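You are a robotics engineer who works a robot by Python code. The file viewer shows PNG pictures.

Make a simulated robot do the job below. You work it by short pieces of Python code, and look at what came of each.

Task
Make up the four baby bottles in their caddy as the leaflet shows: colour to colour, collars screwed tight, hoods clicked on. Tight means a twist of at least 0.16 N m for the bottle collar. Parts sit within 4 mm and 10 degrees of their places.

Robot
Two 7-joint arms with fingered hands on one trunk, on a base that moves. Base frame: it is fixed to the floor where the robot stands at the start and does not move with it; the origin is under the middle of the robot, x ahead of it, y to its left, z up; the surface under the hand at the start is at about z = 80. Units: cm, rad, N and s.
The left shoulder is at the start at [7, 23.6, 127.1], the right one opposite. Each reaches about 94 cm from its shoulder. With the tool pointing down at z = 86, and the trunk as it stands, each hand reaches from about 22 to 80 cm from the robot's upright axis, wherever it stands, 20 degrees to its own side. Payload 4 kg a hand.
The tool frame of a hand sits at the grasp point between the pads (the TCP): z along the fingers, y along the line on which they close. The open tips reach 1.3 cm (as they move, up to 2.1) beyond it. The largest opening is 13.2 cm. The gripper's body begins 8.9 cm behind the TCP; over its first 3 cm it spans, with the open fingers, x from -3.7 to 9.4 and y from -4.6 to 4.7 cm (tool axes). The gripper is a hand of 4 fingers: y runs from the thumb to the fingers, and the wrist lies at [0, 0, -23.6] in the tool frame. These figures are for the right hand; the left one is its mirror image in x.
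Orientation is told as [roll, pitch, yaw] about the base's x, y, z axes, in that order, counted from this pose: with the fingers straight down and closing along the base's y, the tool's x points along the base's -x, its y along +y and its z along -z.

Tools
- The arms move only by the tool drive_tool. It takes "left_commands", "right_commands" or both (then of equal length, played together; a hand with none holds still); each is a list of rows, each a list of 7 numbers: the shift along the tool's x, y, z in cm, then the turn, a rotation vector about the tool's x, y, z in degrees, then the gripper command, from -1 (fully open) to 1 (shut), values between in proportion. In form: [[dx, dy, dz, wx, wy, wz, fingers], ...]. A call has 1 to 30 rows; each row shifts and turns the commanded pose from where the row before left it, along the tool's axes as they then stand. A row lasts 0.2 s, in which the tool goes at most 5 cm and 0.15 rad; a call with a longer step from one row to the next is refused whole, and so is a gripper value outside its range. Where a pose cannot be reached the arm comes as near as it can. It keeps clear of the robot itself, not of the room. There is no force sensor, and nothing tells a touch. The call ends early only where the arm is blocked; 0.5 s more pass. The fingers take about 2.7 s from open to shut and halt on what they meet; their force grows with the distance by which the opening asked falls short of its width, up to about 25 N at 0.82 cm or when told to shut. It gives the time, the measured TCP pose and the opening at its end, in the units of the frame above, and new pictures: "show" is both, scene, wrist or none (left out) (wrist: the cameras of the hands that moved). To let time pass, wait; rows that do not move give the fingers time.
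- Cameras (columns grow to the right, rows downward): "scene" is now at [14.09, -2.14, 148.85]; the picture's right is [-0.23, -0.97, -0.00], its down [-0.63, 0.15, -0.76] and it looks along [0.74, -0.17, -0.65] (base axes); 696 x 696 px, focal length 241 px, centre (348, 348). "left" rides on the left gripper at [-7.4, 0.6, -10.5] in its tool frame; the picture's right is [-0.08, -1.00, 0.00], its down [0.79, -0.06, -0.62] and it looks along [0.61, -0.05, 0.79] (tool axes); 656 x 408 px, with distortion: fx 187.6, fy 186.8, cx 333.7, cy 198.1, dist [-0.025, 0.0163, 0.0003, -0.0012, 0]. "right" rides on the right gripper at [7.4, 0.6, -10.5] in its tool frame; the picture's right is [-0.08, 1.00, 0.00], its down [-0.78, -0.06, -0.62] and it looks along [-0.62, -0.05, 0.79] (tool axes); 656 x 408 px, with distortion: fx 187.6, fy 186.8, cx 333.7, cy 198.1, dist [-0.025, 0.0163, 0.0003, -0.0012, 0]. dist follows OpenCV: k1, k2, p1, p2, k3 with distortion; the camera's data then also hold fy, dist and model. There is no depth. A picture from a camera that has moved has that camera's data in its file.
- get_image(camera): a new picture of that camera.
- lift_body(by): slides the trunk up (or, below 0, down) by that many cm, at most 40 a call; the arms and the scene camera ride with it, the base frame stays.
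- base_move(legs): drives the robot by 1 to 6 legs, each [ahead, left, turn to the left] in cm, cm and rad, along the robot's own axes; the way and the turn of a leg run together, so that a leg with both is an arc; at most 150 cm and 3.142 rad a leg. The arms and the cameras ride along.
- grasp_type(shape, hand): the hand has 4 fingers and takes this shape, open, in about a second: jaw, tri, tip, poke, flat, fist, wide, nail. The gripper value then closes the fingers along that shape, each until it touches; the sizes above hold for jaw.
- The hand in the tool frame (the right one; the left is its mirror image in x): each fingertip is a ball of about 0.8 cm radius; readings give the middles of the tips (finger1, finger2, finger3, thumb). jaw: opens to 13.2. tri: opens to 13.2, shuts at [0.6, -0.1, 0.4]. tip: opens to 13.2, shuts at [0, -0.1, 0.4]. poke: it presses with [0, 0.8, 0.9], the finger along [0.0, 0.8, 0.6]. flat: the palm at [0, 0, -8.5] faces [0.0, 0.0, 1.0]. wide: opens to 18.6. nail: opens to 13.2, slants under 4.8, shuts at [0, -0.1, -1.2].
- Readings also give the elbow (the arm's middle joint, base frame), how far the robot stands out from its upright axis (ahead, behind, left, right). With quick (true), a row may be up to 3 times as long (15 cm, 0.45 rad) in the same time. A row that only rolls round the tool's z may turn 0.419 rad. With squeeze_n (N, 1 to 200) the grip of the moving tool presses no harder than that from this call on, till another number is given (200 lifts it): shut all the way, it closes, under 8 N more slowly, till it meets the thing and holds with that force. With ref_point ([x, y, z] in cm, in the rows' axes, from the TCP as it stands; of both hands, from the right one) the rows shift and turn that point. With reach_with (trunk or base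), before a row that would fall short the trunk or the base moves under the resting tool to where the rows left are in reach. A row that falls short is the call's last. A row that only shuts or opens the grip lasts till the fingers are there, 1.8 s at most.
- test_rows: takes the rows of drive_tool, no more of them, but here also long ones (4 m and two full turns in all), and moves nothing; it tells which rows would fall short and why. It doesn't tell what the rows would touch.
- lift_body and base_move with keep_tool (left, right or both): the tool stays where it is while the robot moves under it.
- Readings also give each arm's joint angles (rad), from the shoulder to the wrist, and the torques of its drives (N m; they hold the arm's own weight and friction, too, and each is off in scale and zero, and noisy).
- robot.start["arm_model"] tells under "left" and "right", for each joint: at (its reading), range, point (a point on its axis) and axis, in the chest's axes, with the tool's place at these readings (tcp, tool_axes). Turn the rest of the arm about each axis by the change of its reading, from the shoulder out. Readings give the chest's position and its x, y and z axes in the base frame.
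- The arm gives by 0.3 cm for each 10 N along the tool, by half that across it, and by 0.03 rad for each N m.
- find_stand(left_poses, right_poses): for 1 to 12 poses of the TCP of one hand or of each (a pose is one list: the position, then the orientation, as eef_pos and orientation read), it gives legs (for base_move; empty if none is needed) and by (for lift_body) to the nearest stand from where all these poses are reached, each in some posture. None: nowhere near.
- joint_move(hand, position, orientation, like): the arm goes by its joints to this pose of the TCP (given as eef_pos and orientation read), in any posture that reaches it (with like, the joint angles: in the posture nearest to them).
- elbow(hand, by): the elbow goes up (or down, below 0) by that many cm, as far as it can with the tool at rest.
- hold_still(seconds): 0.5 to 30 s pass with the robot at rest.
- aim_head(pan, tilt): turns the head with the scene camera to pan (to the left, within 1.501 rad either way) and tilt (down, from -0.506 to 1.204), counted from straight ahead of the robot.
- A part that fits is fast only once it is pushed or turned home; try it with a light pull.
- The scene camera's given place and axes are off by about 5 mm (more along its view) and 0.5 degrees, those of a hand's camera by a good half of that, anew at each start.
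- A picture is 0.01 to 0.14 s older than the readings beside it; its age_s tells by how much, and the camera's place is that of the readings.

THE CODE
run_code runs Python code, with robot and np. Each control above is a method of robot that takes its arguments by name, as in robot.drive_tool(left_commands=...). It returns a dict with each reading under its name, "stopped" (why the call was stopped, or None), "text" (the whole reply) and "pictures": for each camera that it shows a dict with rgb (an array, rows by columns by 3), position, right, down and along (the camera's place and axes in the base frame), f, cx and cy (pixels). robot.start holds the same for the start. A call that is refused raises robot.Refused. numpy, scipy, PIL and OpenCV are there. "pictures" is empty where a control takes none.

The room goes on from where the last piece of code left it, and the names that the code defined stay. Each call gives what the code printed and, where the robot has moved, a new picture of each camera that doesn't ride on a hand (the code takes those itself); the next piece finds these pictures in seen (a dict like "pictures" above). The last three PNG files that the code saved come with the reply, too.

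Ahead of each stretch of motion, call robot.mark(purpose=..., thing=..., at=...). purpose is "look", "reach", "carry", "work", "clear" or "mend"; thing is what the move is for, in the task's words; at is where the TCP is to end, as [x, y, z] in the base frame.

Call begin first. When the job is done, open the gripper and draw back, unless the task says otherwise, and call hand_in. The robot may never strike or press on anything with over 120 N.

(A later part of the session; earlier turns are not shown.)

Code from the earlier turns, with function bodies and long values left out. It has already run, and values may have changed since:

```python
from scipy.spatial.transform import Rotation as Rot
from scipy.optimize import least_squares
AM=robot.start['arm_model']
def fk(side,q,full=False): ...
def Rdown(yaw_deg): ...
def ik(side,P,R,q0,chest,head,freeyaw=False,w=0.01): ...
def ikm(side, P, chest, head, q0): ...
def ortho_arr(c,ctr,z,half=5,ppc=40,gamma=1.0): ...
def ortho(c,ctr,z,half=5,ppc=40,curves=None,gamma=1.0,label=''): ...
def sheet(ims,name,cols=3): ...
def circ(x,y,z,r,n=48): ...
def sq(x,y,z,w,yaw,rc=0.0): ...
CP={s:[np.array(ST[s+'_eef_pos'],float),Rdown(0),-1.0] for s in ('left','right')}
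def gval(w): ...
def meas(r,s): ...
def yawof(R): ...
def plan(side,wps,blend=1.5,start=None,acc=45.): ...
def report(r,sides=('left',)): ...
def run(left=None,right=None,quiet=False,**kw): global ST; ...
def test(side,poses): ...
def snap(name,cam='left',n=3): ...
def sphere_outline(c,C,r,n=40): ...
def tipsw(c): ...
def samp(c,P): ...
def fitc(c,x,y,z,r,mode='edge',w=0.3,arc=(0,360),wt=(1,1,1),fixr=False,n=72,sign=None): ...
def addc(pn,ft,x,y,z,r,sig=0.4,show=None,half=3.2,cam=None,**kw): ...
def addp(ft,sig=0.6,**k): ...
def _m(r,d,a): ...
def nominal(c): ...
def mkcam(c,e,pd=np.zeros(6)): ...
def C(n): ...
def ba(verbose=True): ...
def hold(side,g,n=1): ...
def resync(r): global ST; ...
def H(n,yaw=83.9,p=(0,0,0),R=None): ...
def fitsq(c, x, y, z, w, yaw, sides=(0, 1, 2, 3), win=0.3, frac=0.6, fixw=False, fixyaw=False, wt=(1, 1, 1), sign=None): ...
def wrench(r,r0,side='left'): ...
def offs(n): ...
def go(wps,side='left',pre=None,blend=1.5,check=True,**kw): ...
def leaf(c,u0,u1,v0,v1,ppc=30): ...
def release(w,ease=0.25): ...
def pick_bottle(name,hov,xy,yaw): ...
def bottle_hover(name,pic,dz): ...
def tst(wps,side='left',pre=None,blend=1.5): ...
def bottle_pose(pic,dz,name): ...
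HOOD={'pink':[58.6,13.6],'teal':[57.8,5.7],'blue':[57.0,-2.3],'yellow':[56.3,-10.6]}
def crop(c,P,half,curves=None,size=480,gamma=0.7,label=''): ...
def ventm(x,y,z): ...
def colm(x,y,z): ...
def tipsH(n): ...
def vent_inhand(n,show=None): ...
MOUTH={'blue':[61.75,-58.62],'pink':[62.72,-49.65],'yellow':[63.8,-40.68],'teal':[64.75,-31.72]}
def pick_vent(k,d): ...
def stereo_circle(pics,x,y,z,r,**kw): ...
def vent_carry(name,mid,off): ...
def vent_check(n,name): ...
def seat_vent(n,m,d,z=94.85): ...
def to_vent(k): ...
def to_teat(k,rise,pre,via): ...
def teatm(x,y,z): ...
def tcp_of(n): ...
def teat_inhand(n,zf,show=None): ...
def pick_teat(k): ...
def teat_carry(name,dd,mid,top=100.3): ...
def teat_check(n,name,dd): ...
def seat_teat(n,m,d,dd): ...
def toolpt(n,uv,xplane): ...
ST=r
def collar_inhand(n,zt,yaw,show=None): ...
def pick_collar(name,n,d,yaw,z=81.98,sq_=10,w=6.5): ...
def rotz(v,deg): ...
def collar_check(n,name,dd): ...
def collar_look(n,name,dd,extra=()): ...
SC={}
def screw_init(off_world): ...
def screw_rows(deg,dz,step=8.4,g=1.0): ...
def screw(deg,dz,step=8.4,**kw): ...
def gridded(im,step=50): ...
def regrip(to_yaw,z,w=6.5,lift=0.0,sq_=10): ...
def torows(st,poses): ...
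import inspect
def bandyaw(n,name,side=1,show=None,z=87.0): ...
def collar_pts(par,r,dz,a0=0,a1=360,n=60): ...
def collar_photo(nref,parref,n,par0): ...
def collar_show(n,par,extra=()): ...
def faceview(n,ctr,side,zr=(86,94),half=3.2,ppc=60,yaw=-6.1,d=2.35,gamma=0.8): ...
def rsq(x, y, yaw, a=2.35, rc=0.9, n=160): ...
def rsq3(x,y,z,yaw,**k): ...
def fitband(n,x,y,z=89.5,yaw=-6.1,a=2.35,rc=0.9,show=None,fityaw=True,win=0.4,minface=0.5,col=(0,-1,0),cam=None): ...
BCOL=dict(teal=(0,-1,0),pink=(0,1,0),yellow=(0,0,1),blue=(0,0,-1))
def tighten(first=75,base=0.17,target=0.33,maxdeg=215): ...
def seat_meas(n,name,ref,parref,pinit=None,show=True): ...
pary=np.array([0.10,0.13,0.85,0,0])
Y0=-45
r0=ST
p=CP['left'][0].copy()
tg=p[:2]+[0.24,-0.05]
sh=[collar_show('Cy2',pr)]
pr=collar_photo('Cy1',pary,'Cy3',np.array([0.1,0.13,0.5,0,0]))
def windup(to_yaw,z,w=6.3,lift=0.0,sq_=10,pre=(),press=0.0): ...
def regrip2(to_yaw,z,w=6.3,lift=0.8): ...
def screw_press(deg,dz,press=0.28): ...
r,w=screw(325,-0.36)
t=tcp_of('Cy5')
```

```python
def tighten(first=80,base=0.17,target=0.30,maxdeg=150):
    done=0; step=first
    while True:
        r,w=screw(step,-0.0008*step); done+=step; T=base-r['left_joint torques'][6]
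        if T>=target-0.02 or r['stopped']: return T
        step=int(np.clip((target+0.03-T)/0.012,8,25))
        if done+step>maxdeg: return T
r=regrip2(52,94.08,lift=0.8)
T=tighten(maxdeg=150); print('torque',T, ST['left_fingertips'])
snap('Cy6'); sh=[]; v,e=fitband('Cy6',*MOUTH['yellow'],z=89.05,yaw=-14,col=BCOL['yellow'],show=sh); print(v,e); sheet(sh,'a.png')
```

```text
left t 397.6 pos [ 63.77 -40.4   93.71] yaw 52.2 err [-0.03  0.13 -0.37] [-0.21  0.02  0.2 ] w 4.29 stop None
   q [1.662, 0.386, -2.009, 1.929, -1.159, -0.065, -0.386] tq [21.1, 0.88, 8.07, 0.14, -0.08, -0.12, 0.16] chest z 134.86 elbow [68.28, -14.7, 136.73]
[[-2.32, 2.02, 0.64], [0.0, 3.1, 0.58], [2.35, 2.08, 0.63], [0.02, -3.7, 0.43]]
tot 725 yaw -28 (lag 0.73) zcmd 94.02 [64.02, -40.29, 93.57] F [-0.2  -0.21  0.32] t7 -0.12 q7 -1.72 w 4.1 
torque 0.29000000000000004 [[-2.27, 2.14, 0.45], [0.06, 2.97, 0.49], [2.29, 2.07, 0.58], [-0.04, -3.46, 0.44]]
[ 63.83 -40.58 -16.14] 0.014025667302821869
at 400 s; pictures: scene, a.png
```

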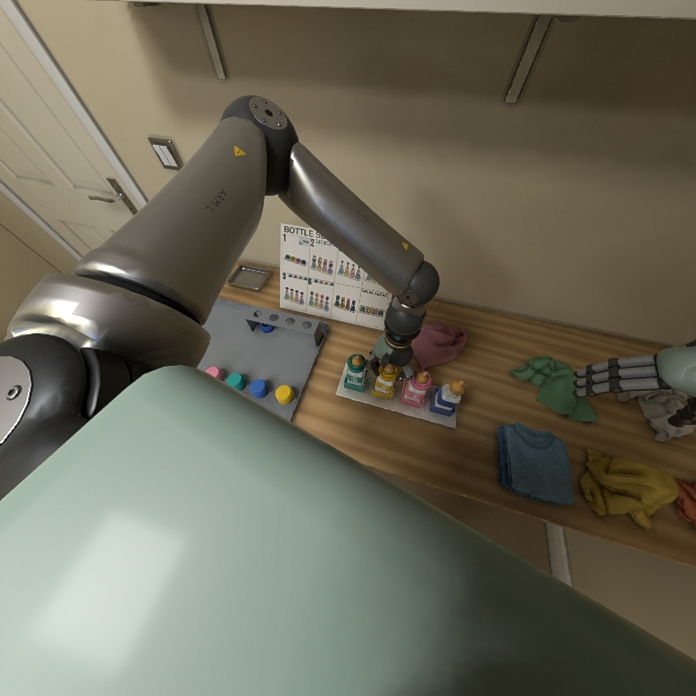

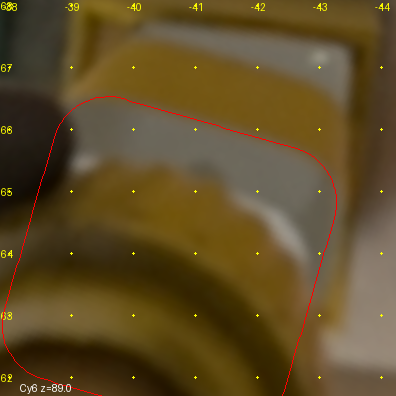

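```python
r,w=screw(6,0,step=3); T=0.17-r['left_joint torques'][6]; print(T)
r,w=screw(-(9.6+7.5*min(T,0.6)),0.05,step=4.9)
snap('Cy7'); sh=[]; v,e=fitband('Cy7',*MOUTH['yellow'],z=89.05,col=BCOL['yellow'],show=sh); print(v,e); sheet(sh,'a.png')
```

```text
tot 731 yaw -34 (lag 0.94) zcmd 94.02 [64.06, -40.29, 93.54] F [ 1.66 -1.06 -4.11] t7 -0.15 q7 -1.82 w 4.1 
0.32
tot 719 yaw -22 (lag 0.11) zcmd 94.07 [63.94, -40.5, 93.6] F [ 0.83 -0.17  0.04] t7 0.22 q7 -1.64 w 4.1 
[ 63.81 -40.8   -7.11] 0.019881509621515036
at 402 s; pictures: scene, a.png
```

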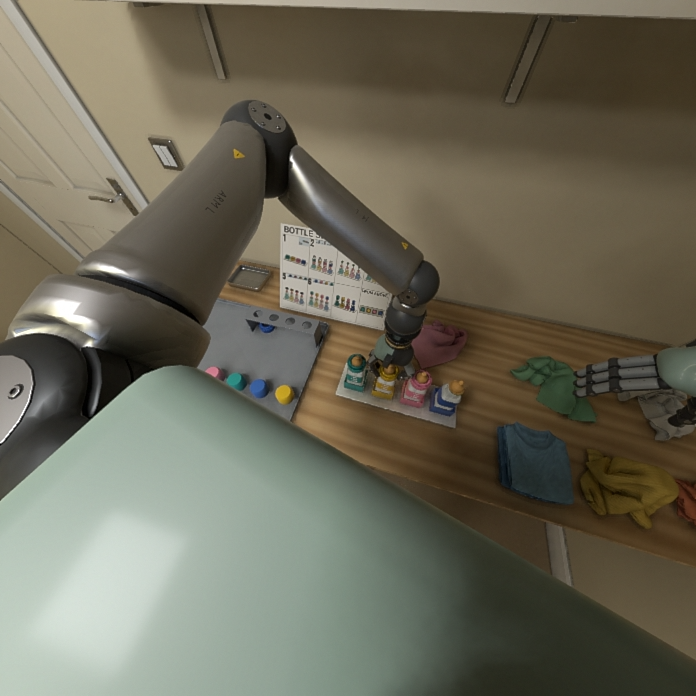

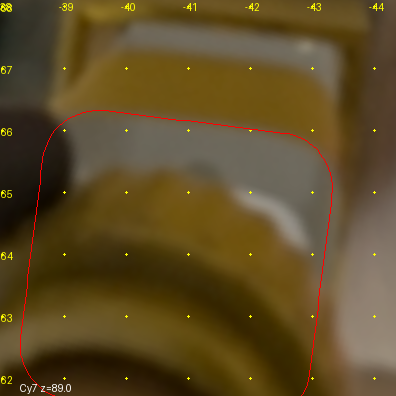

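```python
def Rtilt(th,roll=0,yaw=0):
    R=Rot.from_euler('y',-th,degrees=True).as_matrix()@Rdown(0)
    R=Rot.from_rotvec(R[:,2]*np.radians(roll)).as_matrix()@R
    return Rot.from_euler('z',yaw,degrees=True).as_matrix()@R
R58=Rtilt(58,6); print(R58)
TH=np.array([0,-7.55,0.38])
tipE=np.array([81.95,4.05,82.85])
def pose_tip(tip,R,th=TH): return np.array(tip,float)-R@th
P=pose_tip(tipE,R58); print('TCP',P)
for nm,q in dict(f1=[-2.3,7.4,.5],f3=[2.3,7.4,.5],th_d=[0,-7.1,-1.7],th_m=[0,-5.8,-4.6],cam=[-7.4,.6,-10.5],wrist=[0,0,-23.6]).items(): print(nm,P+R58@np.array(q))
zax=R58[:,2]; up=np.cross(zax,[0,1,0]); up/=np.linalg.norm(up); up*=np.sign(up[2]); print(zax,up)
p0=CP['left'][0].copy()
pre9=pose_tip(tipE-zax*8+up*0.5,R58)
wps=[dict(p=[p0[0],p0[1],100.0],v=14),dict(p=[66.5,-26,101],R=Rtilt(8,0,-12),v=25),dict(p=[69,-6,97],R=Rtilt(32,3,-4),v=25,g=-0.6),dict(p=pre9-zax*4+[0,0,0.8],R=Rtilt(54,6),v=20,g=-1),dict(p=pre9,R=R58,v=10)]
print(tst(wps,pre=release(6.3,0.05),blend=1.0))
wps2=wps+[dict(p=P,v=5),dict(p=pose_tip([80.7,4.05,82.85],R58),v=4),dict(p=pose_tip([76.5,4.05,82.55],Rtilt(28,3)),R=Rtilt(28,3),v=4),dict(p=pose_tip([72.5,4.05,82.3],Rtilt(0)),R=Rtilt(0),v=4),dict(p=[73.3,4.05,86],v=8),dict(p=[73.3,4.05,82],v=8)]
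print(tst(wps2,pre=release(6.3,0.05),blend=0.3))
ims=[crop(C(k),tcp_of(l)+[0,0,4],9,size=520,gamma=0.6,label=k) for k,l in [('R15','Tb2'),('R16','Tb3'),('R11','Vb2'),('R_pre_tight','Cp7'),('R_post_tight','pk3'),('R22','Cp5')]]
sheet(ims,'a.png')
```

```text
[[-0.53  0.06  0.85]
 [ 0.1   0.99  0.  ]
 [-0.84  0.09 -0.53]]
TCP [82.05 11.56 83.72]
f1 [84.09 18.68 86.05]
f3 [81.67 19.16 82.17]
th_d [80.21  4.5  83.99]
th_m [77.82  5.79 85.64]
cam [77.07 11.38 95.58]
wrist [62.03 11.56 96.23]
[ 0.85  0.   -0.53] [ 0.53 -0.    0.85]
left hand would fall short: row 19, 20 ( ... at [73.52 11.55 90.11] (row 19: joint 1, 7 at its end (1 is at the shoulder); short by 1.6 cm and 0.035 rad; another posture of the a
left hand would fall short: row 12, 13,  ... at [74.01 11.56 89.69] (row 12: joint 1, 7 at its end (1 is at the shoulder); short by 1.9 cm and 0.035 rad; another posture of the a
at 402 s; pictures: scene, a.png
```

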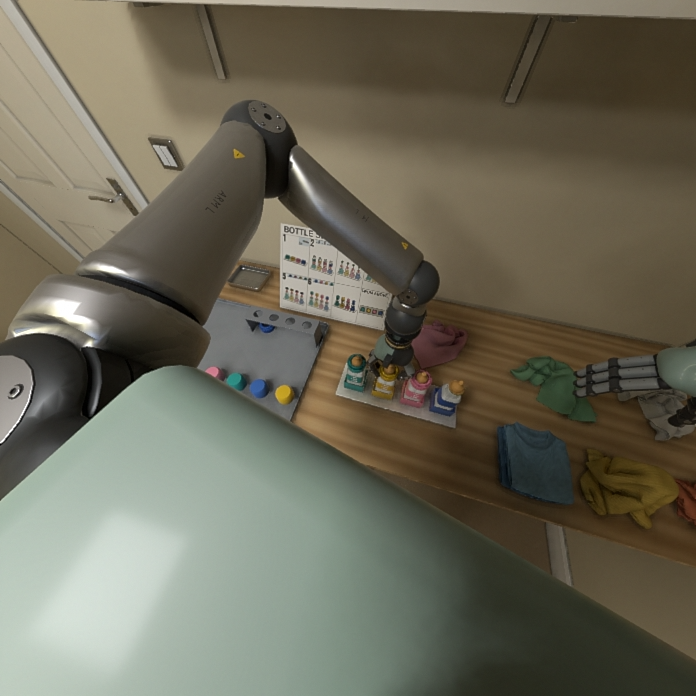

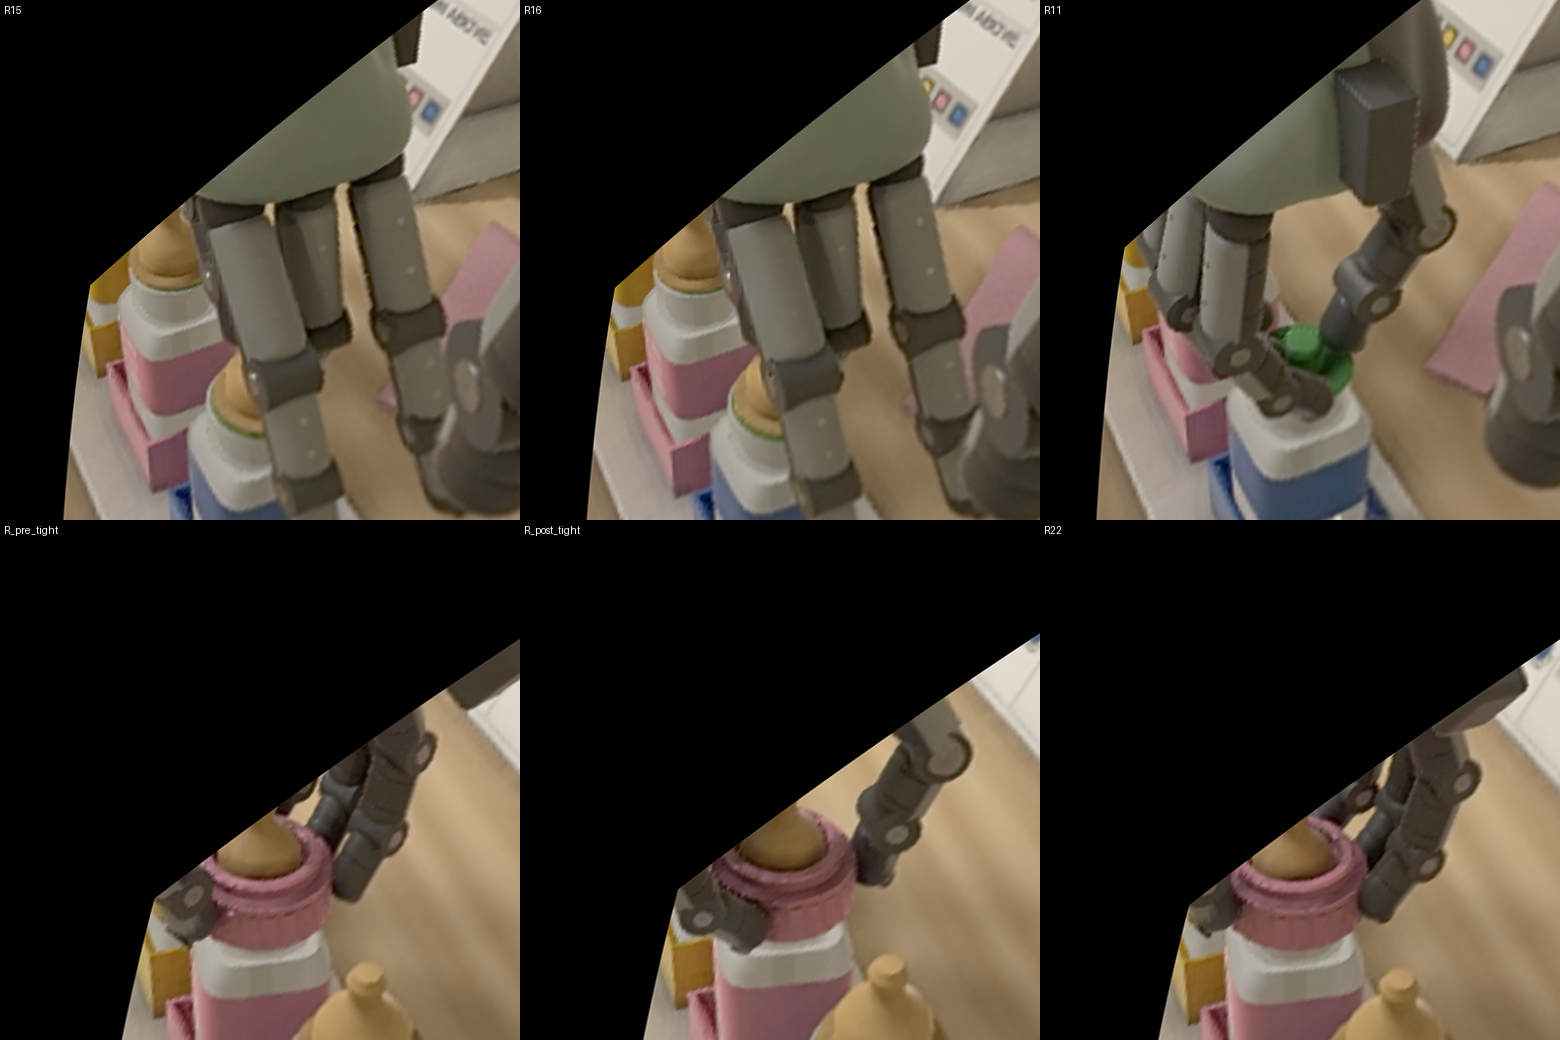

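```python
RY=np.radians(-6.1); RU=np.array([np.cos(RY),np.sin(RY),0]); RV=np.array([-np.sin(RY),np.cos(RY),0]); RO=np.array([78.0,4.0,0])
def boxd(P,lo,hi):
    Q=np.stack([(P-RO)@RU,(P-RO)@RV,P[:,2]],1); return np.linalg.norm(np.maximum(0,np.maximum(np.array(lo)-Q,Q-np.array(hi))),axis=1)
def handpts(w=13.2):
    k=(w-6.5)/6.7
    lerp=lambda a,b:np.array(a)*(1-k)+np.array(b)*k
    ch=[([lerp([0,-4.3,.4],[0,-7.55,.38]),lerp([0,-5.4,-1.5],[0,-7.1,-1.7]),lerp([0,-5.4,-4.6],[0,-5.8,-4.6]),np.array([0,-3.3,-8.8])],[0.95,1.2,1.3,1.3],'thumb')]
    for x in (-2.3,0,2.3): ch.append(([lerp([x,4.1,.5],[x,7.4,.5]),lerp([x,5.6,-1.5],[x,7.2,-1.7]),lerp([x,5.9,-4.6],[x,6.2,-4.6]),np.array([x,3.3,-8.8])],[0.9,1.05,1.1,1.1],'fing'))
    P=[];Rr=[];L=[]
    for pts,rr,nm in ch:
        for i in range(3):
            for t in np.linspace(0,1,8): P.append(pts[i]*(1-t)+pts[i+1]*t); Rr.append(rr[i]*(1-t)+rr[i+1]*t); L.append(nm)
    for x in np.linspace(-4,4,7):
        for y in np.linspace(-4.7,4.7,9):
            for z in (-8.5,-11,-13.8): P.append(np.array([x,y,z])); Rr.append(0); L.append('palm')
    for x in np.linspace(-4,-8.2,5): P.append(np.array([x,0.6,-10.5])); Rr.append(1.7); L.append('cam')
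    return np.array(P),np.array(Rr),np.array(L)
def clear(p,R,w=13.2):
    P,rr,L=handpts(w); W=p+P@R.T
    out={}
    for nm,dd_ in dict(plate=boxd(W,[0,-21,88.2],[6.2,5.6,88.8]),leg=boxd(W,[0,4.5,80.4],[6.2,5.6,88.8]),floor=W[:,2]-80.4).items():
        e=dd_-rr; i=e.argmin(); out[nm]=(round(float(e[i]),2),str(L[i]))
    return out
def hookplan(hd,th=58,roll=6,back=8):
    R=Rtilt(th,roll,hd); zax=R[:,2]; up=np.array([np.cos(np.radians(hd))*np.cos(np.radians(th)),np.sin(np.radians(hd))*np.cos(np.radians(th)),np.sin(np.radians(th))])
    tip=np.r_[np.array([81.65,4.05])+rotz([0.3,0],hd),82.85]
    pre=pose_tip(tip-zax*back+up*0.5,R)
    a=[dict(p=[p0[0],p0[1],100.0],v=14),dict(p=[66.5,-26,101],R=Rtilt(8,0,hd*0.3-10),v=25),dict(p=[68.5,-9,97],R=Rtilt(32,3,hd*0.8),v=25,g=-0.6),dict(p=pre-zax*3+[0,0,0.8],R=Rtilt(th-4,roll,hd),v=20,g=-1),dict(p=pre,R=R,v=10)]
    b=[dict(p=pose_tip(tip-zax*1.8+up*0.5,R),v=5),dict(p=pose_tip(tip,R),v=3)]
    dv=np.r_[rotz([-1,0],hd*0.5),0]
    c=[dict(p=pose_tip(tip+dv*1.3,R),v=4),dict(p=pose_tip(tip+dv*5.5-[0,0,0.3],Rtilt(28,3,hd)),R=Rtilt(28,3,hd),v=4),dict(p=pose_tip(tip+dv*9.5-[0,0,0.55],Rtilt(0,0,hd)),R=Rtilt(0,0,hd),v=4)]
    return a,b,c,tip,R
for hd in (8,15,22,30):
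    a,b,c,tip,R=hookplan(hd)
    print(hd,clear(pose_tip(tip,R),R),clear(b[0]['p'],R))
    print('   ',tst(a,pre=release(6.3,0.05),blend=1.0)); print('   ',tst(a+b+c,pre=release(6.3,0.05),blend=0.3))
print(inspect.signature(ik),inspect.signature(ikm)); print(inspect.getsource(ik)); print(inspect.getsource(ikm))
```

```text
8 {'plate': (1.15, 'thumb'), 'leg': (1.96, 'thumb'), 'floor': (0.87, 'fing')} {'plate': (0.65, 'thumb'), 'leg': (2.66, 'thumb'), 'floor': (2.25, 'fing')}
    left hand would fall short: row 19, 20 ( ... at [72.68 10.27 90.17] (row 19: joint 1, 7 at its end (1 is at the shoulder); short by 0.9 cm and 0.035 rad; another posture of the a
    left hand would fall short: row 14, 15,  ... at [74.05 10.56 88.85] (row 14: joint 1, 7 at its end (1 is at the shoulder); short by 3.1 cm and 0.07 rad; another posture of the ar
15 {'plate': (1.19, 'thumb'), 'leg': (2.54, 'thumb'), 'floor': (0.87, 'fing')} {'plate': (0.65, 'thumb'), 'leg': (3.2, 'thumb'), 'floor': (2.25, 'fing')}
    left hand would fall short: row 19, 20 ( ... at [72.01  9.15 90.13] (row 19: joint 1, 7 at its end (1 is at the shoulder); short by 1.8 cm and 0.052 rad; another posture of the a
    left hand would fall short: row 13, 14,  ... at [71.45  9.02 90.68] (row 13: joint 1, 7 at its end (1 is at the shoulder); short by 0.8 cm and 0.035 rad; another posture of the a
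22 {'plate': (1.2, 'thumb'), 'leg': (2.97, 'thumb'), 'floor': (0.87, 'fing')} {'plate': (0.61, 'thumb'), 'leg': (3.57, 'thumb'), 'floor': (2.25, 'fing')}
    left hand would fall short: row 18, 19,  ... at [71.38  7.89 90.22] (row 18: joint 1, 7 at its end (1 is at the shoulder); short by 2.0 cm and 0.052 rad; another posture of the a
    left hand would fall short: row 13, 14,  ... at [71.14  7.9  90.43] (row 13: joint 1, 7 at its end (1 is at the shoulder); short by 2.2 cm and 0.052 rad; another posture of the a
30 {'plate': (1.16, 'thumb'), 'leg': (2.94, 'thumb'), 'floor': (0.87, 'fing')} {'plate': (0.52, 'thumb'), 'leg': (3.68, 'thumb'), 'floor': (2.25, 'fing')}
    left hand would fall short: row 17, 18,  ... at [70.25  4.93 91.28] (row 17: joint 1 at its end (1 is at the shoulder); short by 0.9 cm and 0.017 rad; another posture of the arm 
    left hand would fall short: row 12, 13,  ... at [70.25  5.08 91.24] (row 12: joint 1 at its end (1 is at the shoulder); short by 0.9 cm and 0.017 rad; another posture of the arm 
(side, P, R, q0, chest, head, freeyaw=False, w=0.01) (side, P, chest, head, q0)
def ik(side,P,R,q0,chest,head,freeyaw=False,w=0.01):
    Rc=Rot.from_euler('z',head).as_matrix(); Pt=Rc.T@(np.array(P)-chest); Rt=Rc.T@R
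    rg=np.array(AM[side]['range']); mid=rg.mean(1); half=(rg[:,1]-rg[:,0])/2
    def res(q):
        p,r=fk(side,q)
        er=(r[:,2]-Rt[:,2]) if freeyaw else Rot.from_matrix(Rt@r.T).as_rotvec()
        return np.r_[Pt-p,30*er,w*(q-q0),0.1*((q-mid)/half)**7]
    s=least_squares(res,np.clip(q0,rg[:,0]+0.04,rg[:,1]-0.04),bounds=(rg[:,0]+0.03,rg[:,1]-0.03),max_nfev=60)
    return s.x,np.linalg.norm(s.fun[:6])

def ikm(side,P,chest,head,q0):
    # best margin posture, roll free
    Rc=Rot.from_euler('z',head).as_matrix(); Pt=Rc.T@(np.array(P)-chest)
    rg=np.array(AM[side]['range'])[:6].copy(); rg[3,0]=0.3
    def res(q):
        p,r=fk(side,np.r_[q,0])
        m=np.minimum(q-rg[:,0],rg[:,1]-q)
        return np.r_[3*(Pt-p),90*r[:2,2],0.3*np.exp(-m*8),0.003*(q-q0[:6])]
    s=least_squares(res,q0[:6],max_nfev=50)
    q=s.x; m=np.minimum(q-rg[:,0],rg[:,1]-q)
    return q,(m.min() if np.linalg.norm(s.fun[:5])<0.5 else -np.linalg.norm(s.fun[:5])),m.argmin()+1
at 402 s; pictures: scene
```

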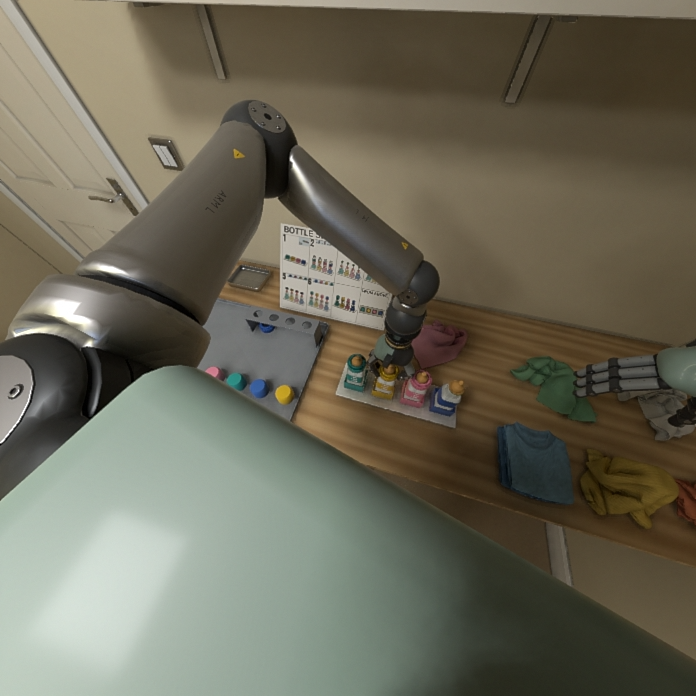

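```python
chest=np.array(ST['chest position']); head=ST['robot x, y, heading'][2]
rg=np.array(AM['left']['range']); rng=np.random.default_rng(0)
def elbow_of(q):
    p,R,pts,axs=fk('left',q,True); return chest+Rot.from_euler('z',head).as_matrix()@pts[3]
def family(P,R,n=40):
    out=[]
    for i in range(n):
        q0=rg[:,0]+(rg[:,1]-rg[:,0])*rng.random(7); q,e=ik('left',P,R,q0,chest,head,w=0.05)
        if e<0.1: out.append(np.r_[q,elbow_of(q),np.minimum(q-rg[:,0],rg[:,1]-q).min()])
    out=np.array(out)
    if len(out)==0: return out
    out=out[np.argsort(out[:,0])]; keep=[0]
    for i in range(1,len(out)):
        if min(np.abs(out[i,:7]-out[k,:7]).max() for k in keep)>0.2: keep.append(i)
    return out[keep]
for hd in (0,20):
    a,b,c,tip,R=hookplan(hd)
    for nm,w_ in (('pre',a[-1]['p']),('in',b[-1]['p'])):
        print(hd,nm); print(family(w_,R,50))
```

```text
0 pre
[[ -0.83   0.56   0.56   1.85  -0.2   -0.22   2.3   21.82  11.25 113.3    0.32]
 [ -0.66   0.35   0.73   1.84  -0.46  -0.27   2.12  21.42   5.15 107.91   0.49]
 [ -0.2    0.01   1.2    1.78  -0.99  -0.5    1.74  29.3   -8.75 100.35   0.41]
 [  0.11  -0.07   1.54   1.74  -1.26  -0.7    1.54  37.64 -14.39  99.97   0.21]
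 [  0.99   0.11   2.02   1.76   1.17  -1.65  -1.54  62.08 -16.58 114.75   0.29]
 [  1.07   0.09   2.12   1.82   0.72  -1.62  -1.21  63.22 -18.03 116.8    0.39]
 [  1.15   0.09   2.27   1.85   0.12  -1.6   -0.78  64.21 -18.46 118.68   0.29]
 [  1.18   0.17   2.47   1.82  -0.62  -1.61  -0.25  64.83 -16.43 119.43   0.09]]
0 in
[[ -0.69   1.03   0.     1.58   0.23  -0.19   2.67  34.79  17.33 118.85   0.33]
 [ -0.63   1.23  -0.28   1.57   0.42  -0.24   2.86  39.4   18.49 122.67   0.14]
 [ -0.53   0.54   0.48   1.58  -0.27  -0.2    2.16  28.4    8.32 108.09   0.63]
 [ -0.48   1.33  -0.56   1.56   0.52  -0.28   2.97  42.28  18.47 124.54   0.03]
 [ -0.4    0.37   0.67   1.56  -0.47  -0.26   1.96  28.7    2.99 104.39   0.75]
 [ -0.23   0.2    0.9    1.54  -0.67  -0.37   1.73  31.08  -3.22 101.44   0.6 ]
 [  0.02   0.04   1.23   1.51  -0.88  -0.55   1.44  36.72 -10.4  100.03   0.44]
 [  0.22  -0.03   1.48   1.48  -1.    -0.71   1.23  41.73 -14.23 100.7    0.38]
 [  0.43  -0.04   1.75   1.47  -1.07  -0.89   1.    47.49 -16.97 102.79   0.36]
 [  0.63  -0.02   1.99   1.47  -1.08  -1.07   0.75  52.78 -18.24 105.86   0.38]
 [  0.98   0.07   2.31   1.54  -0.68  -1.33   0.01  61.04 -18.37 113.66   0.25]
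 [  1.16   0.18   2.31   1.58   0.3   -1.38  -1.01  64.85 -15.57 119.35   0.25]
 [  1.22   0.31   2.35   1.53   0.76  -1.31  -1.53  65.75 -11.38 121.43   0.22]]
20 pre
[[ -0.84   0.65   0.2    2.02   0.42  -0.63   2.33  23.2   12.47 114.06   0.31]
 [ -0.84   1.3   -0.32   1.99   0.86  -0.81   2.78  38.97  19.46 125.47   0.22]
 [ -0.74   0.37   0.38   2.02   0.2   -0.59   2.12  19.66   5.33 108.92   0.41]
 [ -0.6    0.11   0.57   2.02  -0.01  -0.58   1.93  19.07  -3.01 104.74   0.49]
 [ -0.42  -0.13   0.8    2.02  -0.24  -0.59   1.72  21.58 -12.   101.88   0.27]
 [  0.43   1.48  -1.79   1.97   1.01  -0.91   2.97  46.55  18.06 128.74   0.04]
 [  0.78  -0.33   2.17   1.97  -1.04  -0.93   0.87  52.   -29.47 109.53   0.07]]
20 in
[[ -0.63   0.84  -0.     1.73   0.41  -0.58   2.54  31.43  14.23 113.9    0.46]
 [ -0.6    1.07  -0.25   1.72   0.53  -0.65   2.77  36.41  17.01 118.42   0.24]
 [ -0.59   0.62   0.18   1.73   0.28  -0.53   2.33  27.9    9.91 109.61   0.56]
 [ -0.52   0.4    0.37   1.74   0.13  -0.5    2.11  25.91   4.09 105.62   0.63]
 [ -0.4    0.17   0.57   1.74  -0.03  -0.5    1.88  25.92  -3.04 102.3    0.58]
 [ -0.27   0.     0.77   1.74  -0.18  -0.51   1.67  27.77  -9.49 100.47   0.4 ]
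 [  0.84   1.37  -2.13   1.7    0.7   -0.86  -2.97  50.08  15.99 127.     0.03]
 [  0.88  -0.2    2.18   1.7   -0.72  -0.9    0.44  56.15 -26.34 111.22   0.2 ]
 [  1.02  -0.12   2.35   1.7   -0.71  -0.98   0.23  59.93 -24.78 114.64   0.22]
 [  2.72   1.88   2.53   1.71   0.62  -0.73   2.97  41.62  17.82 122.2    0.03]]
at 402 s; pictures: none, as the robot has not moved
```

```python
def hookplan(hd,th=58,roll=6,back=7,ins_hd=None,dragdir=0,hd_end=None):
    R=Rtilt(th,roll,hd)
    ax=R@(np.array([0,-7.55,.38])-np.array([0,-6.3,-3.6])); ax/=np.linalg.norm(ax)   # the thumb's own line
    up=np.array([0,0,1.])-ax*ax[2]; up/=np.linalg.norm(up); h=ax[:2]/np.linalg.norm(ax[:2])
    tip=np.r_[np.array([81.65,4.05])+0.3*h,82.85]
    pre=pose_tip(tip-ax*back+up*0.5,R)
    a=[dict(p=[p0[0],p0[1],100.0],v=14),dict(p=[66.5,-26,101],R=Rtilt(5,0,hd*0.3-10),v=25),dict(p=[68.5,-9,96.5],R=Rtilt(25,3,hd*0.8),v=25,g=-0.6),dict(p=pre-ax*2+[0,0,1.2],R=Rtilt(th-6,roll,hd),v=20,g=-1),dict(p=pre,R=R,v=10)]
    b=[dict(p=pose_tip(tip-ax*1.8+up*0.45,R),v=5),dict(p=pose_tip(tip,R),v=3)]
    dv=np.r_[rotz([-1,0],dragdir),0]; he=hd if hd_end is None else hd_end
    c=[dict(p=pose_tip(tip+dv*1.3,R),v=4),dict(p=pose_tip(tip+dv*5.5-[0,0,0.3],Rtilt(28,3,(hd+he)/2)),R=Rtilt(28,3,(hd+he)/2),v=4),dict(p=pose_tip(tip+dv*9.5-[0,0,0.55],Rtilt(0,0,he)),R=Rtilt(0,0,he),v=4)]
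    return a,b,c,tip,R,ax
for hd,th in ((35,58),(42,58),(50,58),(42,52),(50,52),(58,58)):
    a,b,c,tip,R,ax=hookplan(hd,th,dragdir=10)
    print(hd,th,'thumb line',ax,clear(pose_tip(tip,R),R),clear(b[0]['p'],R))
    print('   ',tst(a,pre=release(6.3,0.05),blend=1.0)); print('   ',tst(a+b+c,pre=release(6.3,0.05),blend=0.3))
```

```text
35 58 thumb line [ 0.82  0.21 -0.53] {'plate': (1.1, 'thumb'), 'leg': (3.01, 'thumb'), 'floor': (0.87, 'fing')} {'plate': (0.58, 'thumb'), 'leg': (3.46, 'thumb'), 'floor': (2.21, 'fing')}
    left hand would fall short: row 20 (row  ... at [72.23  8.92 87.87] (row 20: joint 3, 7 at its end (1 is at the shoulder); short by 0.6 cm and 0.035 rad; another posture of the a
    every row is in reach
42 58 thumb line [ 0.79  0.31 -0.53] {'plate': (0.99, 'thumb'), 'leg': (2.97, 'thumb'), 'floor': (0.87, 'fing')} {'plate': (0.44, 'thumb'), 'leg': (3.57, 'thumb'), 'floor': (2.21, 'fing')}
    every row is in reach
    every row is in reach
50 58 thumb line [ 0.74  0.42 -0.53] {'plate': (0.81, 'thumb'), 'leg': (2.94, 'thumb'), 'floor': (0.87, 'fing')} {'plate': (0.23, 'thumb'), 'leg': (3.68, 'thumb'), 'floor': (2.21, 'fing')}
    left hand would fall short: row 17, 18,  ... at [69.61  3.2  91.14] (row 17: joint 3, 5 at its end (1 is at the shoulder); short by 2.8 cm and 0.087 rad; another posture of the a
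    left hand would fall short: row 12, 13,  ... at [69.42  1.1  92.06] (row 12: joint 3, 5 at its end (1 is at the shoulder); short by 0.7 cm and 0.035 rad; another posture of the a
42 52 thumb line [ 0.74  0.27 -0.61] {'plate': (0.42, 'thumb'), 'leg': (2.98, 'thumb'), 'floor': (0.91, 'fing')} {'plate': (-0.14, 'thumb'), 'leg': (3.48, 'thumb'), 'floor': (2.36, 'fing')}
    every row is in reach
    every row is in reach
50 52 thumb line [ 0.7   0.37 -0.61] {'plate': (0.26, 'thumb'), 'leg': (2.94, 'thumb'), 'floor': (0.91, 'fing')} {'plate': (-0.36, 'thumb'), 'leg': (3.59, 'thumb'), 'floor': (2.36, 'fing')}
    every row is in reach
    every row is in reach
58 58 thumb line [ 0.67  0.51 -0.53] {'plate': (0.58, 'thumb'), 'leg': (2.91, 'thumb'), 'floor': (0.87, 'fing')} {'plate': (0.0, 'thumb'), 'leg': (3.79, 'thumb'), 'floor': (2.21, 'fing')}
    left hand would fall short: row 17, 18,  ... at [69.49  1.38 91.35] (row 17: joint 3, 5 at its end (1 is at the shoulder); short by 3.2 cm and 0.122 rad; another posture of the a
    left hand would fall short: row 13, 14,  ... at [69.71  3.54 90.26] (row 13: joint 3, 5 at its end (1 is at the shoulder); short by 5.7 cm and 0.209 rad; another posture of the a
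at 402 s; pictures: scene
```

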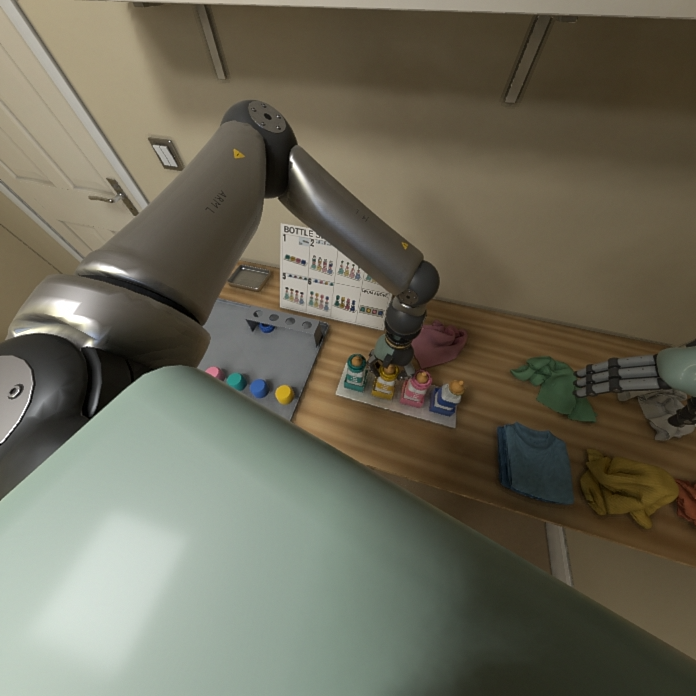

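```python
def bestmargin(P,R,q0,ch=None):
    Rc=Rot.from_euler('z',head).as_matrix(); Pt=Rc.T@(np.array(P)-(chest if ch is None else ch)); Rt=Rc.T@R
    def res(q):
        p,r=fk('left',q); m=np.minimum(q-rg[:,0],rg[:,1]-q)
        return np.r_[3*(Pt-p),90*Rot.from_matrix(Rt@r.T).as_rotvec(),0.5*np.exp(-m*8),0.003*(q-q0)]
    s=least_squares(res,q0,max_nfev=60); q=s.x; m=np.minimum(q-rg[:,0],rg[:,1]-q); return q,round(float(m.min()),2),int(m.argmin()+1),round(float(np.linalg.norm(s.fun[:6])),2)
for hd in (36,42,48):
  for dz in (0,8):
    a,b,c,tip,R,ax=hookplan(hd,58,dragdir=10); q=np.array(ST['left_joint angles']); Rl=CP['left'][1]; out=[]
    for w_ in a+b+c:
        Rl=w_.get('R',Rl); q,m,j,e=bestmargin(w_['p'],Rl,q,chest+[0,0,dz]); out.append((m,j))
        if w_ is a[-1] or w_ is b[-1]: print('   ',q,elbow_of(q))
    print(hd,dz,out)
```

```text
[ 1.49  0.99 -2.7   1.98 -1.14 -1.39 -0.9 ] [ 61.51   6.63 130.29]
    [ 0.97  1.3  -2.19  1.78  0.45 -1.22 -2.65] [ 52.4   14.45 126.54]
36 0 [(0.43, 3), (0.25, 4), (0.13, 4), (-0.17, 3), (-0.13, 3), (0.27, 7), (0.35, 7), (0.29, 7), (0.62, 4), (0.57, 5)]
    [ 0.88  1.16 -2.35  1.74  0.82 -1.31 -2.78] [ 53.91  11.99 122.82]
    [ 0.75  1.11 -2.07  1.51  0.4  -1.17 -2.51] [ 53.76  10.97 120.6 ]
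36 8 [(0.43, 5), (0.36, 4), (0.3, 4), (0.26, 7), (0.22, 7), (0.44, 7), (0.49, 7), (0.46, 7), (0.83, 3), (0.75, 5)]
    [ 1.07  1.29 -2.04  2.01 -0.91 -1.48 -1.47] [ 53.67  13.83 127.54]
    [ 0.89  1.29 -2.    1.8   0.15 -1.33 -2.42] [ 52.36  14.28 125.86]
42 0 [(0.43, 3), (0.25, 4), (0.13, 5), (0.38, 4), (0.51, 4), (0.44, 3), (0.57, 3), (0.51, 3), (0.61, 4), (0.58, 5)]
    [ 0.85  1.16 -2.21  1.77  0.57 -1.42 -2.59] [ 53.89  11.89 122.58]
    [ 0.71  1.1  -1.94  1.52  0.2  -1.25 -2.36] [ 53.68  10.72 120.06]
42 8 [(0.43, 5), (0.36, 5), (0.27, 5), (0.51, 3), (0.36, 3), (0.59, 3), (0.63, 3), (0.6, 3), (0.82, 4), (0.76, 5)]
    [ 1.42  0.71 -2.67  1.91 -1.59 -1.04 -0.22] [ 65.66  -1.98 127.85]
    [ 0.86  1.21 -1.78  1.75 -0.71 -1.38 -1.69] [ 54.13  12.43 124.28]
48 0 [(0.43, 3), (0.26, 4), (0.12, 5), (-0.09, 5), (-0.12, 5), (0.49, 5), (0.62, 6), (0.59, 6), (0.61, 4), (0.58, 5)]
    [ 1.14  0.76 -2.41  1.64 -1.42 -1.17 -0.51] [ 62.78  -0.2  121.28]
    [ 0.73  1.07 -1.85  1.51 -0.25 -1.32 -1.97] [ 54.71   9.56 119.61]
48 8 [(0.43, 5), (0.36, 5), (0.24, 5), (0.09, 5), (0.04, 5), (0.55, 3), (0.69, 6), (0.66, 6), (0.82, 4), (0.76, 5)]
at 402 s; pictures: none, as the robot has not moved
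```

```python
def collar_clear(p,R,cc,w=13.2):
    P,rr,L=handpts(w); W=p+P@R.T; rad=np.linalg.norm(W[:,:2]-cc,axis=1); z=W[:,2]
    d1=np.hypot(np.maximum(0,np.maximum(1.69-rad,rad-2.2)),np.maximum(0,z-82.89)); d2=np.hypot(np.maximum(0,np.maximum(2.2-rad,rad-2.68)),np.maximum(0,z-82.2))
    return round(float((np.minimum(d1,d2)-rr).min()),2)
def hookplan(cc,hd=42,th=58,roll=6,dragdir=10,he=42):
    R=Rtilt(th,roll,hd)
    ax=R@(np.array([0,-7.55,.38])-np.array([0,-6.3,-3.6])); ax/=np.linalg.norm(ax)
    up=np.array([0,0,1.])-ax*ax[2]; up/=np.linalg.norm(up); h=ax[:2]/np.linalg.norm(ax[:2])
    tip=np.r_[np.array(cc)+0.3*h,82.85]
    Rp=Rtilt(40,4,hd); pre=pose_tip(tip-ax*7+up*0.3,Rp)
    a=[dict(p=[p0[0],p0[1],100.0],v=14),dict(p=[66.5,-26,101],R=Rtilt(0,0,2),v=25),dict(p=[71,-8,96.5],R=Rtilt(15,2,hd*0.8),v=25,g=-0.6),dict(p=pre-ax*1.5+[0,0,2.0],R=Rtilt(33,4,hd),v=20,g=-1),dict(p=pre,R=Rp,v=10)]
    R2=Rtilt(53,5.5,hd)
    b=[dict(p=pose_tip(tip-ax*3.6+up*0.4,R2),R=R2,v=4),dict(p=pose_tip(tip-ax*1.7+up*0.4,R),R=R,v=3),dict(p=pose_tip(tip,R),v=2.5)]
    dv=np.r_[rotz([-1,0],dragdir),0]
    c=[dict(p=pose_tip(tip+dv*1.3,R),v=3),dict(p=pose_tip(tip+dv*5.5-[0,0,0.3],Rtilt(30,3,(hd+he)/2)),R=Rtilt(30,3,(hd+he)/2),v=4),dict(p=pose_tip(tip+dv*9.5-[0,0,0.55],Rtilt(0,0,he)),R=Rtilt(0,0,he),v=4)]
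    return a,b,c,tip,R,ax
cc=np.array([81.65,4.05])
for hd in (38,42,46):
    a,b,c,tip,R,ax=hookplan(cc,hd); q=np.array(ST['left_joint angles']); Rl=CP['left'][1]; out=[]
    for w_ in a+b+c:
        Rl=w_.get('R',Rl); q,m,j,e=bestmargin(w_['p'],Rl,q); out.append((m,j,round(q[5],2)))
    print(hd,out); print('   ',tst(a,pre=release(6.3,0.05),blend=1.0)); print('   ',tst(a+b+c,pre=release(6.3,0.05),blend=0.3))
a,b,c,tip,R,ax=hookplan(cc,42)
st=(a[-1]['p'],a[-1]['R'],-1)
for p_,R_,g_ in plan('left',b+c,blend=0.15,start=st): print(p_+R_@TH,clear(p_,R_),collar_clear(p_,R_,cc))
```

```text
38 [(0.43, 3, np.float64(0.14)), (0.32, 4, np.float64(0.07)), (0.21, 5, np.float64(-0.38)), (0.39, 4, np.float64(-0.87)), (0.45, 4, np.float64(-1.03)), (0.46, 7, np.float64(-1.24)), (0.33, 7, np.float64(-1.29)), (0.41, 7, np.float64(-1.26)), (0.35, 7, np.float64(-1.28)), (0.6, 4, np.float64(-0.79)), (0.58, 5, np.float64(-0.11))]
    every row is in reach
    every row is in reach
42 [(0.43, 3, np.float64(0.14)), (0.32, 4, np.float64(0.07)), (0.2, 5, np.float64(-0.37)), (0.39, 4, np.float64(-0.89)), (0.46, 4, np.float64(-1.07)), (0.56, 4, np.float64(-1.31)), (0.51, 3, np.float64(-1.36)), (0.57, 3, np.float64(-1.33)), (0.51, 3, np.float64(-1.35)), (0.6, 4, np.float64(-0.8)), (0.58, 5, np.float64(-0.11))]
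    every row is in reach
    every row is in reach
46 [(0.43, 3, np.float64(0.14)), (0.32, 4, np.float64(0.07)), (0.19, 5, np.float64(-0.36)), (0.38, 5, np.float64(-0.9)), (0.47, 4, np.float64(-1.07)), (0.6, 4, np.float64(-1.35)), (0.6, 6, np.float64(-1.4)), (0.63, 6, np.float64(-1.38)), (0.6, 6, np.float64(-1.4)), (0.6, 4, np.float64(-0.81)), (0.58, 5, np.float64(-0.11))]
    every row is in reach
    every row is in reach
[77.18  2.3  86.43] {'plate': (0.52, 'thumb'), 'leg': (5.36, 'thumb'), 'floor': (4.26, 'fing')} 3.45
[77.83  2.55 86.02] {'plate': (0.3, 'thumb'), 'leg': (5.01, 'thumb'), 'floor': (3.88, 'fing')} 2.71
[78.49  2.81 85.61] {'plate': (0.22, 'thumb'), 'leg': (4.68, 'thumb'), 'floor': (3.5, 'fing')} 2.02
[79.15  3.07 85.19] {'plate': (0.23, 'thumb'), 'leg': (4.35, 'thumb'), 'floor': (3.13, 'fing')} 1.4
[79.66  3.27 84.85] {'plate': (0.29, 'thumb'), 'leg': (4.1, 'thumb'), 'floor': (2.81, 'fing')} 1.01
[80.14  3.46 84.53] {'plate': (0.36, 'thumb'), 'leg': (3.86, 'thumb'), 'floor': (2.51, 'fing')} 0.69
[80.62  3.65 84.2 ] {'plate': (0.45, 'thumb'), 'leg': (3.62, 'thumb'), 'floor': (2.21, 'fing')} 0.49
[81.    3.8  83.86] {'plate': (0.57, 'thumb'), 'leg': (3.43, 'thumb'), 'floor': (1.88, 'fing')} 0.36
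[81.32  3.92 83.51] {'plate': (0.73, 'thumb'), 'leg': (3.27, 'thumb'), 'floor': (1.53, 'fing')} 0.19
[81.65  4.05 83.16] {'plate': (0.86, 'thumb'), 'leg': (3.11, 'thumb'), 'floor': (1.18, 'fing')} 0.03
[81.81  4.13 82.87] {'plate': (1.05, 'thumb'), 'leg': (3.01, 'thumb'), 'floor': (0.89, 'fing')} -0.15
[81.27  4.04 82.85] {'plate': (1.31, 'thumb'), 'leg': (3.16, 'thumb'), 'floor': (0.87, 'fing')} -0.4
[80.69  3.94 82.84] {'plate': (1.61, 'thumb'), 'leg': (3.32, 'thumb'), 'floor': (0.87, 'fing')} -0.66
[79.93  3.8  82.8 ] {'plate': (1.7, 'thumb'), 'leg': (3.54, 'thumb'), 'floor': (0.75, 'fing')} -0.95
[79.15  3.66 82.74] {'plate': (1.88, 'thumb'), 'leg': (3.77, 'thumb'), 'floor': (0.64, 'fing')} -0.62
[78.38  3.52 82.68] {'plate': (2.13, 'thumb'), 'leg': (3.99, 'thumb'), 'floor': (0.55, 'fing')} -0.15
[77.61  3.39 82.63] {'plate': (2.44, 'thumb'), 'leg': (4.21, 'thumb'), 'floor': (0.47, 'fing')} 0.53
[76.85  3.26 82.57] {'plate': (2.8, 'thumb'), 'leg': (4.51, 'thumb'), 'floor': (0.41, 'fing')} 1.27
[76.1   3.13 82.53] {'plate': (3.17, 'thumb'), 'leg': (4.9, 'thumb'), 'floor': (0.42, 'fing')} 2.02
[75.35  2.99 82.48] {'plate': (3.56, 'thumb'), 'leg': (5.36, 'thumb'), 'floor': (0.48, 'fing')} 2.77
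[74.61  2.86 82.44] {'plate': (3.98, 'thumb'), 'leg': (5.87, 'thumb'), 'floor': (0.57, 'fing')} 3.52
[73.86  2.73 82.39] {'plate': (4.43, 'thumb'), 'leg': (5.9, 'palm'), 'floor': (0.67, 'fing')} 4.27
[73.12  2.6  82.34] {'plate': (4.89, 'thumb'), 'leg': (5.66, 'palm'), 'floor': (0.78, 'fing')} 5.02
[72.57  2.51 82.3 ] {'plate': (5.23, 'thumb'), 'leg': (5.52, 'palm'), 'floor': (0.88, 'fing')} 5.58
at 402 s; pictures: scene
```

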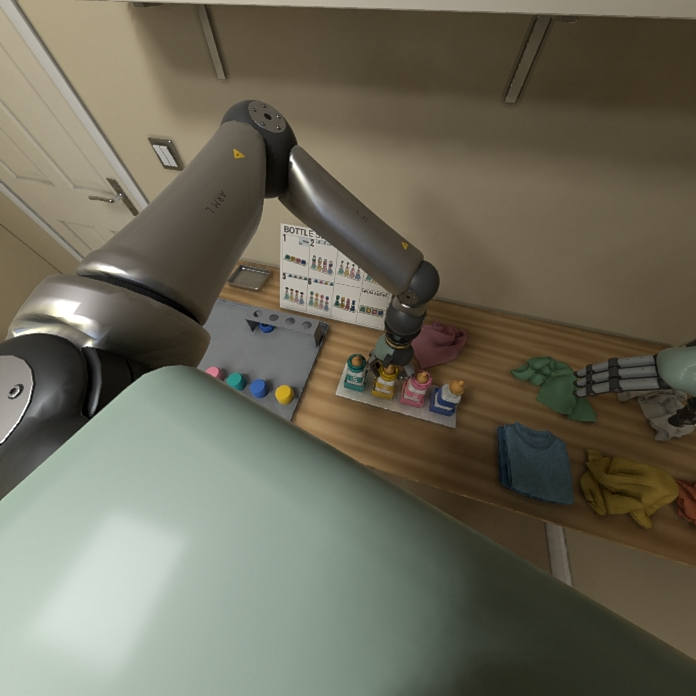

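```python
def thumb(w): return np.array([0,-(w/2+1.05-0.1*(w-6.5)/6.7),0.38])
def hood_clear(p,R,w=13.2):
    P,rr,L=handpts(w); W=p+P@R.T; o=9
    for k,h in HOOD.items():
        rad=np.linalg.norm(W[:,:2]-np.array(h[:2]),axis=1); o=min(o,(np.hypot(np.maximum(0,rad-2.6),np.maximum(0,W[:,2]-84.7))-rr).min())
    return round(float(o),2)
def hookplan(cc,hd=43,dragdir=15,off=np.zeros(3)):
    R=Rtilt(58,6,hd); h=rotz([1,0],hd-21); T=lambda s,z:np.r_[np.array(cc)+s*h,z]-off
    Rp=Rtilt(40,5,hd); pre=pose_tip(T(-5.8,85.3),Rp)
    a=[dict(p=[p0[0],p0[1],100.0],v=14),dict(p=[66.5,-26,101],R=Rtilt(0,0,2),v=25),dict(p=[69.5,-9,96.5],R=Rtilt(15,2,hd*0.8),v=25,g=-0.6),dict(p=pre+[-1.6,-1.6,2.5],R=Rtilt(33,4,hd),v=20,g=-1),dict(p=pre,R=Rp,v=10)]
    R2=Rtilt(54,6,hd)
    b=[dict(p=pose_tip(T(-2.8,84.45),R2),R=R2,v=4),dict(p=pose_tip(T(-1.15,84.08),R),R=R,v=3),dict(p=pose_tip(T(0.3,82.9),R),v=2.5)]
    dv=np.r_[rotz([-1,0],dragdir),0]; tip=T(0.3,82.9); R3=Rtilt(33,6,hd); R4=Rtilt(0,0,hd)
    c=[dict(p=pose_tip(tip+dv*1.3,R),v=3),dict(p=pose_tip(tip+dv*5.2-[0,0,0.25],R3,thumb(11)),R=R3,g=gval(11),v=4),dict(p=pose_tip(tip+dv*9.5-[0,0,0.5],R4,thumb(6.5)),R=R4,g=gval(6.5),v=4)]
    return a,b,c
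a,b,c=hookplan(cc)
wof=lambda g:(1-g)*6.6
print(tst(a,pre=release(6.3,0.05),blend=1.0)); print(tst(a+b+c,pre=release(6.3,0.05),blend=0.3))
pa=plan('left',a,blend=1.0)
print([ (min(v[0] for v in clear(p_,R_,wof(g_)).values()),hood_clear(p_,R_,wof(g_))) for p_,R_,g_ in pa[-10:]])
for p_,R_,g_ in plan('left',b+c,blend=0.15,start=(a[-1]['p'],a[-1]['R'],-1)): w_=wof(g_); print(p_+R_@thumb(w_),clear(p_,R_,w_),collar_clear(p_,R_,cc,w_),hood_clear(p_,R_,w_))
```

```text
every row is in reach
every row is in reach
[(7.84, 9.0), (7.25, 9.0), (6.56, 9.0), (5.21, 9.0), (3.65, 7.42), (2.43, 5.25), (1.95, 4.4), (1.73, 3.09), (1.73, 3.04), (1.77, 3.04)]
[76.95  2.15 85.09] {'plate': (1.42, 'thumb'), 'leg': (5.56, 'thumb'), 'floor': (3.07, 'fing')} 2.66 3.46
[77.67  2.44 84.87] {'plate': (1.19, 'thumb'), 'leg': (5.14, 'thumb'), 'floor': (2.87, 'fing')} 1.93 3.99
[78.38  2.73 84.65] {'plate': (1.02, 'thumb'), 'leg': (4.77, 'thumb'), 'floor': (2.67, 'fing')} 1.25 4.51
[79.09  3.01 84.44] {'plate': (0.91, 'thumb'), 'leg': (4.41, 'thumb'), 'floor': (2.49, 'fing')} 0.7 4.62
[79.62  3.23 84.31] {'plate': (0.78, 'thumb'), 'leg': (4.14, 'thumb'), 'floor': (2.35, 'fing')} 0.47 4.69
[80.16  3.45 84.18] {'plate': (0.67, 'thumb'), 'leg': (3.87, 'thumb'), 'floor': (2.21, 'fing')} 0.34 4.66
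[80.65  3.65 84.01] {'plate': (0.62, 'thumb'), 'leg': (3.62, 'thumb'), 'floor': (2.03, 'fing')} 0.33 4.69
[81.    3.79 83.72] {'plate': (0.67, 'thumb'), 'leg': (3.44, 'thumb'), 'floor': (1.74, 'fing')} 0.23 4.78
[81.34  3.92 83.42] {'plate': (0.78, 'thumb'), 'leg': (3.27, 'thumb'), 'floor': (1.44, 'fing')} 0.12 4.83
[81.68  4.06 83.12] {'plate': (0.86, 'thumb'), 'leg': (3.1, 'thumb'), 'floor': (1.14, 'fing')} 0.0 4.77
[81.75  4.11 82.91] {'plate': (1.02, 'thumb'), 'leg': (3.04, 'thumb'), 'floor': (0.93, 'fing')} -0.14 4.65
[81.21  3.97 82.9 ] {'plate': (1.28, 'thumb'), 'leg': (3.24, 'thumb'), 'floor': (0.92, 'fing')} -0.39 4.34
[80.65  3.81 82.89] {'plate': (1.54, 'thumb'), 'leg': (3.46, 'thumb'), 'floor': (0.91, 'fing')} -0.65 4.08
[79.76  3.58 82.83] {'plate': (1.56, 'thumb'), 'leg': (3.78, 'thumb'), 'floor': (0.84, 'fing')} -0.95 4.36
[78.88  3.34 82.77] {'plate': (1.69, 'thumb'), 'leg': (4.11, 'thumb'), 'floor': (0.79, 'fing')} -0.35 4.76
[78.    3.1  82.72] {'plate': (1.88, 'thumb'), 'leg': (4.44, 'thumb'), 'floor': (0.75, 'fing')} 0.25 4.79
[77.13  2.87 82.66] {'plate': (2.14, 'thumb'), 'leg': (4.81, 'thumb'), 'floor': (0.73, 'fing')} 1.09 4.47
[76.35  2.67 82.64] {'plate': (2.28, 'thumb'), 'leg': (5.23, 'thumb'), 'floor': (0.71, 'fing')} 1.88 4.33
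[75.6   2.47 82.62] {'plate': (2.4, 'thumb'), 'leg': (5.7, 'thumb'), 'floor': (0.71, 'fing')} 2.64 4.29
[74.84  2.27 82.57] {'plate': (2.54, 'thumb'), 'leg': (5.95, 'cam'), 'floor': (0.74, 'fing')} 3.42 4.27
[74.08  2.07 82.52] {'plate': (2.67, 'thumb'), 'leg': (5.24, 'cam'), 'floor': (0.81, 'fing')} 4.18 3.84
[73.31  1.86 82.45] {'plate': (2.81, 'thumb'), 'leg': (4.49, 'cam'), 'floor': (0.9, 'fing')} 4.83 3.38
[72.75  1.7  82.4 ] {'plate': (2.92, 'thumb'), 'leg': (3.95, 'cam'), 'floor': (0.98, 'fing')} 5.2 3.05
at 402 s; pictures: scene
```

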